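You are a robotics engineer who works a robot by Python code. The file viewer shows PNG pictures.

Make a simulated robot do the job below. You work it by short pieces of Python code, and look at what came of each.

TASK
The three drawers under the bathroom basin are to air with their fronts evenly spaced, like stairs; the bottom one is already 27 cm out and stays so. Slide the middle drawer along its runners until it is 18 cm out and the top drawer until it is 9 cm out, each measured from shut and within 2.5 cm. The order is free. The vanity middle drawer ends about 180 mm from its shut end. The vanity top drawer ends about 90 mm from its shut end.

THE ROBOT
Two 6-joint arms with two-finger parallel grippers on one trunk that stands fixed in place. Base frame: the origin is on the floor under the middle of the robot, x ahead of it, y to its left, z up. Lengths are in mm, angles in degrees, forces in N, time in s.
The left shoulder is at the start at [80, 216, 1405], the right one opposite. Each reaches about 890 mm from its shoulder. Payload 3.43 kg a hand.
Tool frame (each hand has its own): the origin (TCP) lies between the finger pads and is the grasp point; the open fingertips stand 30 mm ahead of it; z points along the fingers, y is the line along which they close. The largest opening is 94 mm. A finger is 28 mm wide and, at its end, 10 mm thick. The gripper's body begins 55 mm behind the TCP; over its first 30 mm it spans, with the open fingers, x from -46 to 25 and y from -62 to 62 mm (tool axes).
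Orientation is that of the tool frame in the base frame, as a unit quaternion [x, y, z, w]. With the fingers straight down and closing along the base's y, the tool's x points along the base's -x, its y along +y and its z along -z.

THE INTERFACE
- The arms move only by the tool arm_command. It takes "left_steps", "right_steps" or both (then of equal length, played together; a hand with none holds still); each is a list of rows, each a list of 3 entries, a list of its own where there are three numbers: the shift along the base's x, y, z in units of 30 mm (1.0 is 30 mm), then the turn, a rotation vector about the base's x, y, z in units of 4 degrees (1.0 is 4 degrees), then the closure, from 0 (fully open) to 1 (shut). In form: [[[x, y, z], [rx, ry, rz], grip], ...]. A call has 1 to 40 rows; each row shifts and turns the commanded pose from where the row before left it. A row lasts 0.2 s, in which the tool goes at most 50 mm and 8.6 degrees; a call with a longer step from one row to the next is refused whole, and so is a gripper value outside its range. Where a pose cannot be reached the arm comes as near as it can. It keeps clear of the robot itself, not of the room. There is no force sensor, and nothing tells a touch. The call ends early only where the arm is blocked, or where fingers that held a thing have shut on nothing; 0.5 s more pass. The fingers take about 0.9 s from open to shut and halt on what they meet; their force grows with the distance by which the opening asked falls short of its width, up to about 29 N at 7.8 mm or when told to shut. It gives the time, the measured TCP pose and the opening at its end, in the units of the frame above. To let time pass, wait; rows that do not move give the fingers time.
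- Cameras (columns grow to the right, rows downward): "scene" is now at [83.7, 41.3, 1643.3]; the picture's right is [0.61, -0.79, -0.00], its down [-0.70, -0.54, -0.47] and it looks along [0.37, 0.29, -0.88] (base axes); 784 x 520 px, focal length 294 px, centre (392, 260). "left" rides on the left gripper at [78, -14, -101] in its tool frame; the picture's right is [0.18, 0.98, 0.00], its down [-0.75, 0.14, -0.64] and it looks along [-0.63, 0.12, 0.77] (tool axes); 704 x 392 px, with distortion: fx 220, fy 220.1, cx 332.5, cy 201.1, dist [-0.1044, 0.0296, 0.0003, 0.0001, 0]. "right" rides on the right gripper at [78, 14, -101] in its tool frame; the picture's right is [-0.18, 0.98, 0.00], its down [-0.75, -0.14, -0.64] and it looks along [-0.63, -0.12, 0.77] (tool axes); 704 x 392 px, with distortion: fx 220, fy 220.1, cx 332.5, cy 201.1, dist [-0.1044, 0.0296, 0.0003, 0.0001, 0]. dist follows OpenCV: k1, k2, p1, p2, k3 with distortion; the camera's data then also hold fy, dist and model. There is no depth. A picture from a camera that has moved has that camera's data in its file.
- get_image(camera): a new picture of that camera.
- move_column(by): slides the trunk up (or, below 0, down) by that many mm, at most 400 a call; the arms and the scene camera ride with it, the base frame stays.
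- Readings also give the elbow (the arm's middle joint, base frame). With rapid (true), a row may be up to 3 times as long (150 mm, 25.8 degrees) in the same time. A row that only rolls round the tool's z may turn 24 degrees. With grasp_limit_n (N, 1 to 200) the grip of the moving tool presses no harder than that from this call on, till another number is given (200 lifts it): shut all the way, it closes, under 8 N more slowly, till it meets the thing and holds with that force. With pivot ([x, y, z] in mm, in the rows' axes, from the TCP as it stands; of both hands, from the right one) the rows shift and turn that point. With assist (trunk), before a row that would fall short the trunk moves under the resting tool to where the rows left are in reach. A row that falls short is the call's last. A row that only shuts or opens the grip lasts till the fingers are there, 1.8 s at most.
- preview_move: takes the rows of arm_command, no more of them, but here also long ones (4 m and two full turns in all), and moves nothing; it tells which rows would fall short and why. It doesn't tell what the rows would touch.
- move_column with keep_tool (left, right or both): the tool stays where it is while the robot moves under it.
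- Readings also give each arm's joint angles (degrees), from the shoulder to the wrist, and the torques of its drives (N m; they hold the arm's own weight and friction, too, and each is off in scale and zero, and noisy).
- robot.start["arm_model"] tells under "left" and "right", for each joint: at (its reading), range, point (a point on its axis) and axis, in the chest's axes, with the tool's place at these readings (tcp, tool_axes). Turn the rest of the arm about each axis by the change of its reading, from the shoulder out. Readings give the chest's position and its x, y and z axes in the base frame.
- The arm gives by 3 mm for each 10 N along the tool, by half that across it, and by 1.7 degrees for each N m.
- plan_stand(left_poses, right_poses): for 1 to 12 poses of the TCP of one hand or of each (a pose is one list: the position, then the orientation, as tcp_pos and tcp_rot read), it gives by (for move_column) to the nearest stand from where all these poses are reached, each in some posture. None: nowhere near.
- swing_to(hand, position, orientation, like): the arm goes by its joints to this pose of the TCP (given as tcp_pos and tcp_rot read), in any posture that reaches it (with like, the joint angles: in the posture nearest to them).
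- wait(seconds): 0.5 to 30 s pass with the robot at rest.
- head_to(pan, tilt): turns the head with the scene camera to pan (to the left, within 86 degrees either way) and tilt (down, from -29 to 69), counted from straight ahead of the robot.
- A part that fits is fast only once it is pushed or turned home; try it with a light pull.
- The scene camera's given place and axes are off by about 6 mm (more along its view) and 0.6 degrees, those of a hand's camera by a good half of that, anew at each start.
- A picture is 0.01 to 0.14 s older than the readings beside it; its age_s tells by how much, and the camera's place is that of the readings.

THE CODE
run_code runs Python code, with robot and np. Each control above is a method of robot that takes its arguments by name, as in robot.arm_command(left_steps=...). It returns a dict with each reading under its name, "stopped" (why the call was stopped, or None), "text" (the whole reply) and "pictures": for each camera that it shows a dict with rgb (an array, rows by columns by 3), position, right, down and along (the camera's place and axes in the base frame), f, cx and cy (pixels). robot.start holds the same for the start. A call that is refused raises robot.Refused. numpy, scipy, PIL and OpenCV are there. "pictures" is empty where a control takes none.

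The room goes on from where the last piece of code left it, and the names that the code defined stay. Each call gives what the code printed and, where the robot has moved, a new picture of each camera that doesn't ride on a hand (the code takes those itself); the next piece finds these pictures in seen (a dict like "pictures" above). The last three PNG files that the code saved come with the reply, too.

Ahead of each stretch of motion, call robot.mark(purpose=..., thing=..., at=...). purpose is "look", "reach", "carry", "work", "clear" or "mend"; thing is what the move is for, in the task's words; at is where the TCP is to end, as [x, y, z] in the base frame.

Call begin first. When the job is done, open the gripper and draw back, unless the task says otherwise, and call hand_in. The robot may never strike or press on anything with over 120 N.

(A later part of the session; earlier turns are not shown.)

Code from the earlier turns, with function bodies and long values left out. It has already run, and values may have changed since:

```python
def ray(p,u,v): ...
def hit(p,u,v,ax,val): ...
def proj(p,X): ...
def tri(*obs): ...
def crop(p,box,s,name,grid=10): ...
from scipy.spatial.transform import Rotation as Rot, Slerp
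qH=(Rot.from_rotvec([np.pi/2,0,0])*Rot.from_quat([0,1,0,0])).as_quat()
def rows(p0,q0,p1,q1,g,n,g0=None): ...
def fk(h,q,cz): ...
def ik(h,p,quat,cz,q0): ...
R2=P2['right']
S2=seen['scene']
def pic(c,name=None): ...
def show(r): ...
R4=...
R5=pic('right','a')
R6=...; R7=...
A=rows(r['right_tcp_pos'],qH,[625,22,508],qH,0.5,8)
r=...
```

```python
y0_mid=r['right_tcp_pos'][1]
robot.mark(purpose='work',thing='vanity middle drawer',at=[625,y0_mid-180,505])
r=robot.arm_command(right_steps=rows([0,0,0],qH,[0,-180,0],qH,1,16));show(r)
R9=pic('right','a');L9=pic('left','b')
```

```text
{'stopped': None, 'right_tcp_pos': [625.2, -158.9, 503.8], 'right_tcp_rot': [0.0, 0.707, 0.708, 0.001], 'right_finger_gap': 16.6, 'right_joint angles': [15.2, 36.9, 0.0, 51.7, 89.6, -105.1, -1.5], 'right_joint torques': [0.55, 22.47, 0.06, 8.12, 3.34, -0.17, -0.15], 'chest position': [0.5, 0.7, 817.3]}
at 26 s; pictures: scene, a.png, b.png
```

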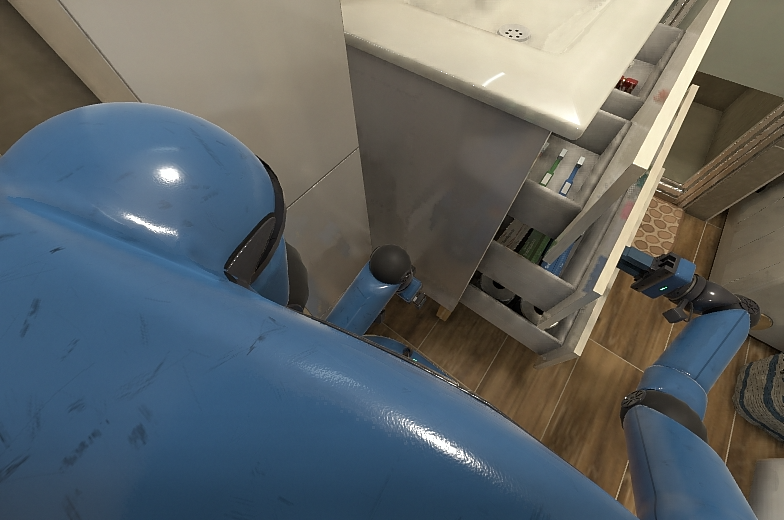

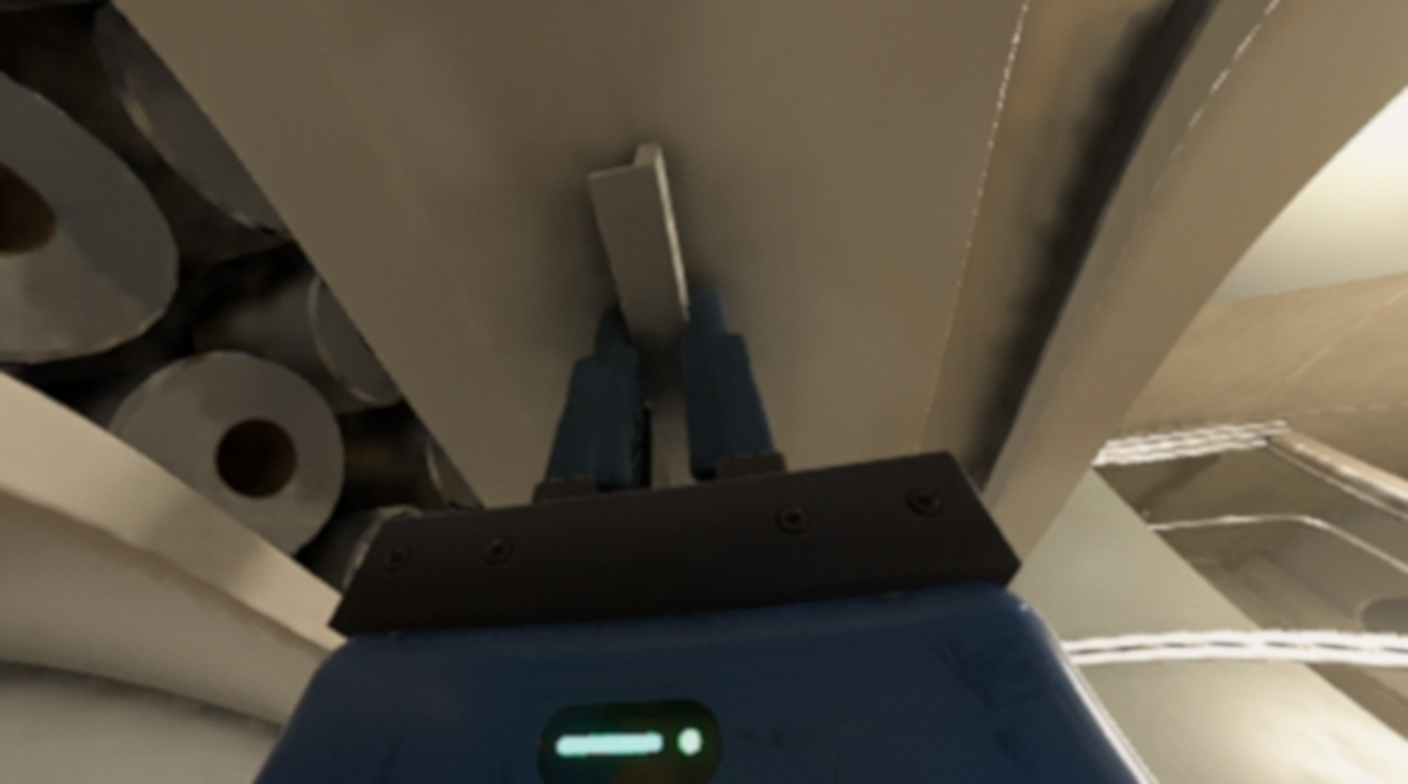

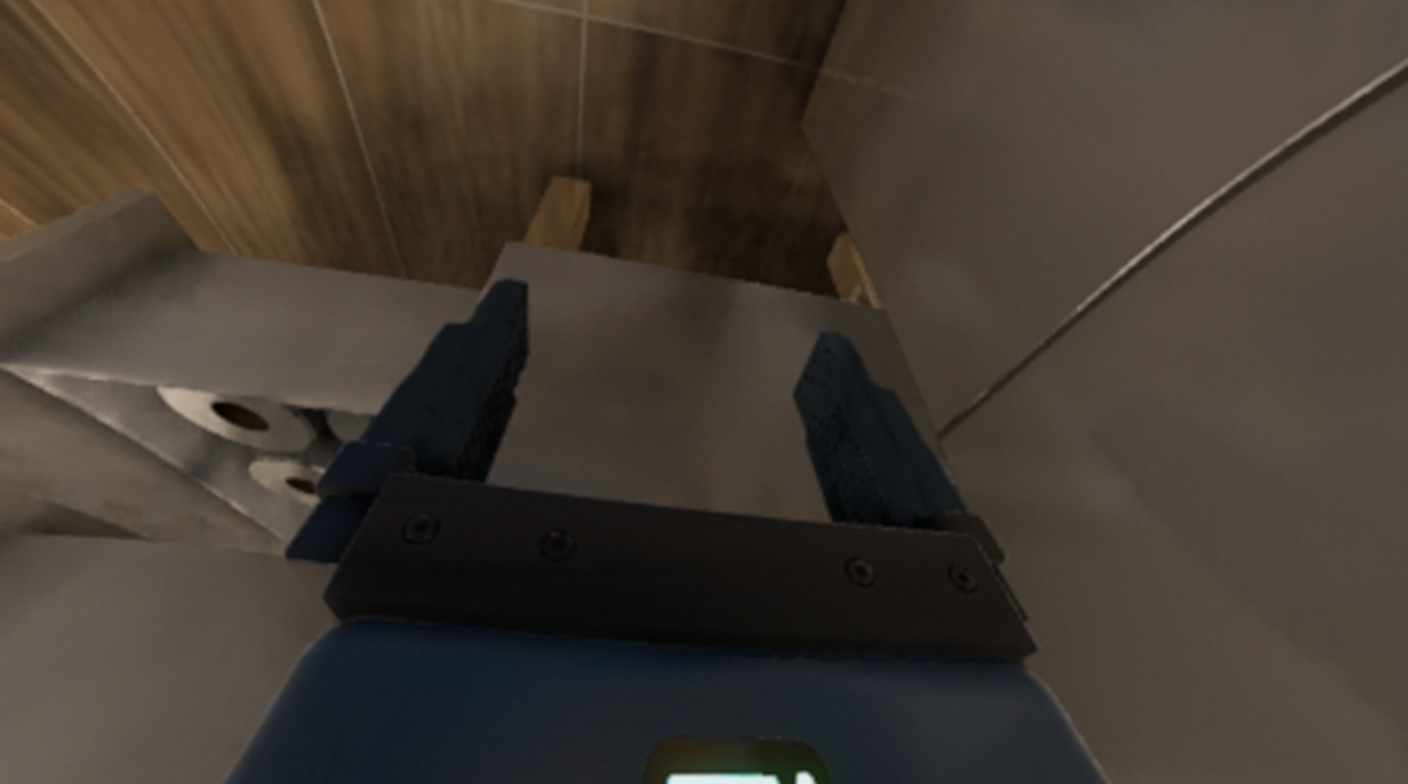

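```python
qE=(Rot.from_rotvec([0,0,-np.radians(6)])*Rot.from_quat(qH)).as_quat()
A=[[[0,0,0],[0,0,0],0.4]]+rows([0,0,0],qH,[0,-90,15],qE,0,6,0.4)
t=robot.preview_move(right_steps=A)['text'];print(t)
if 'short' not in t:
    robot.mark(purpose='clear',thing='vanity middle drawer',at=[625,-249,520])
    r=robot.arm_command(right_steps=A);show(r)
R10=pic('right','a')
S10=robot.get_image(camera='scene')['pictures']['scene']
crop(S10,(440,110,700,380),4,'b.png',20)
```

```text
every row is in reach
{'stopped': None, 'right_tcp_pos': [626.7, -249.0, 521.5], 'right_tcp_rot': [0.037, 0.706, 0.706, 0.037], 'right_finger_gap': 94.3, 'right_joint angles': [24.4, 39.3, 0.0, 50.3, 89.9, -108.4, -0.4], 'right_joint torques': [-1.6, 18.07, 0.31, 6.05, 1.48, -0.09, -0.21], 'chest position': [0.9, -0.6, 816.9]}
at 28 s; pictures: scene, a.png, b.png
```

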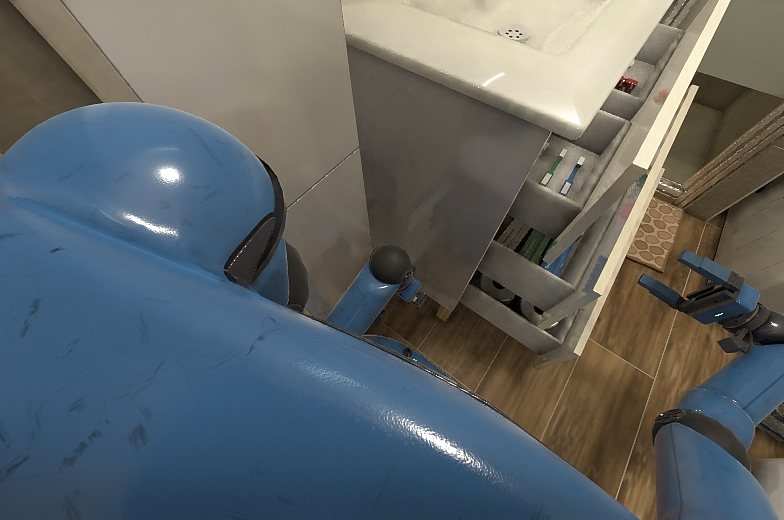

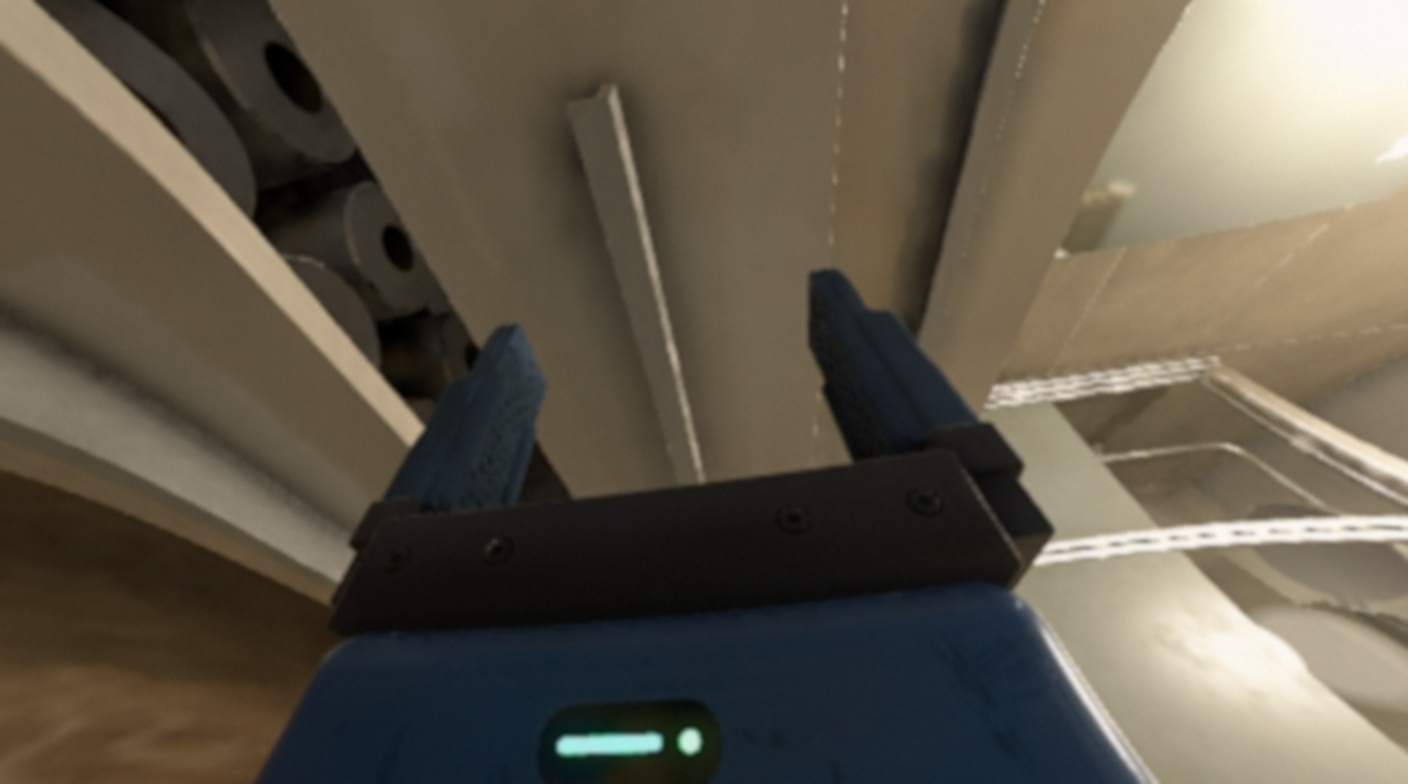

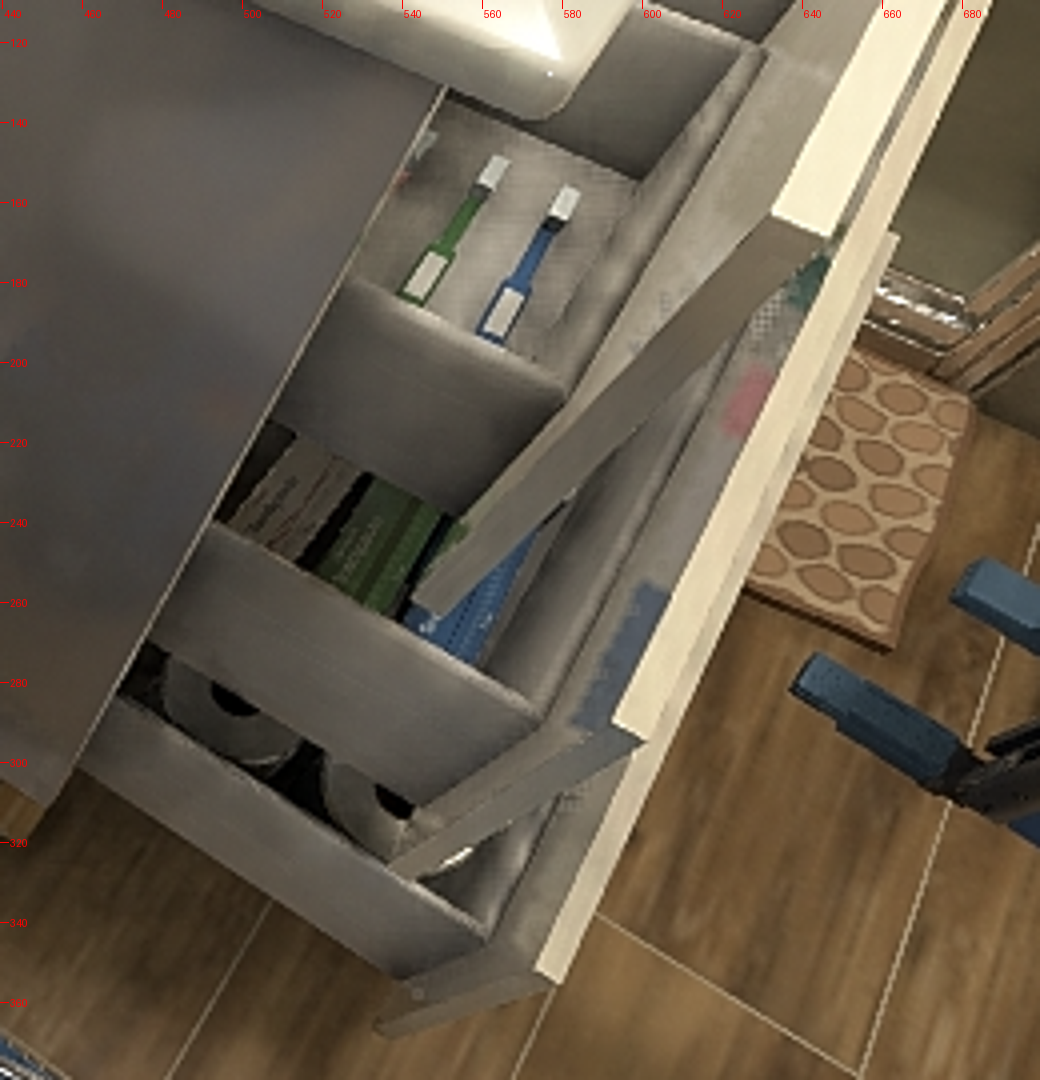

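```python
f=lambda x,y:(440+x/4-.5,110+y/4-.5)
X=tri((S2,533.5,365.7),(S10,*f(535,968)));print(X)
for x in (X[0][0],440):
    e=np.mean([hit(S10,*f(*p),0,x)[1] for p in [(447,88),(215,518),(50,806)]])
    print(x,round(e,1),{n:round(e-hit(S10,*f(*p),0,x)[1],1) for n,p in dict(top=(773,213),mid=(612,721),bot=(535,968)).items()})
```

```text
(array([ 442.2, -203.2,  367.1]), [0.4, 0.4])
442.2 74.5 {'top': np.float64(91.3), 'mid': np.float64(184.3), 'bot': np.float64(278.2)}
440 74.3 {'top': np.float64(90.7), 'mid': np.float64(183.2), 'bot': np.float64(276.5)}
at 28 s; pictures: none, as the robot has not moved
```

Request:
hand_in()

```text
Handed in.
```

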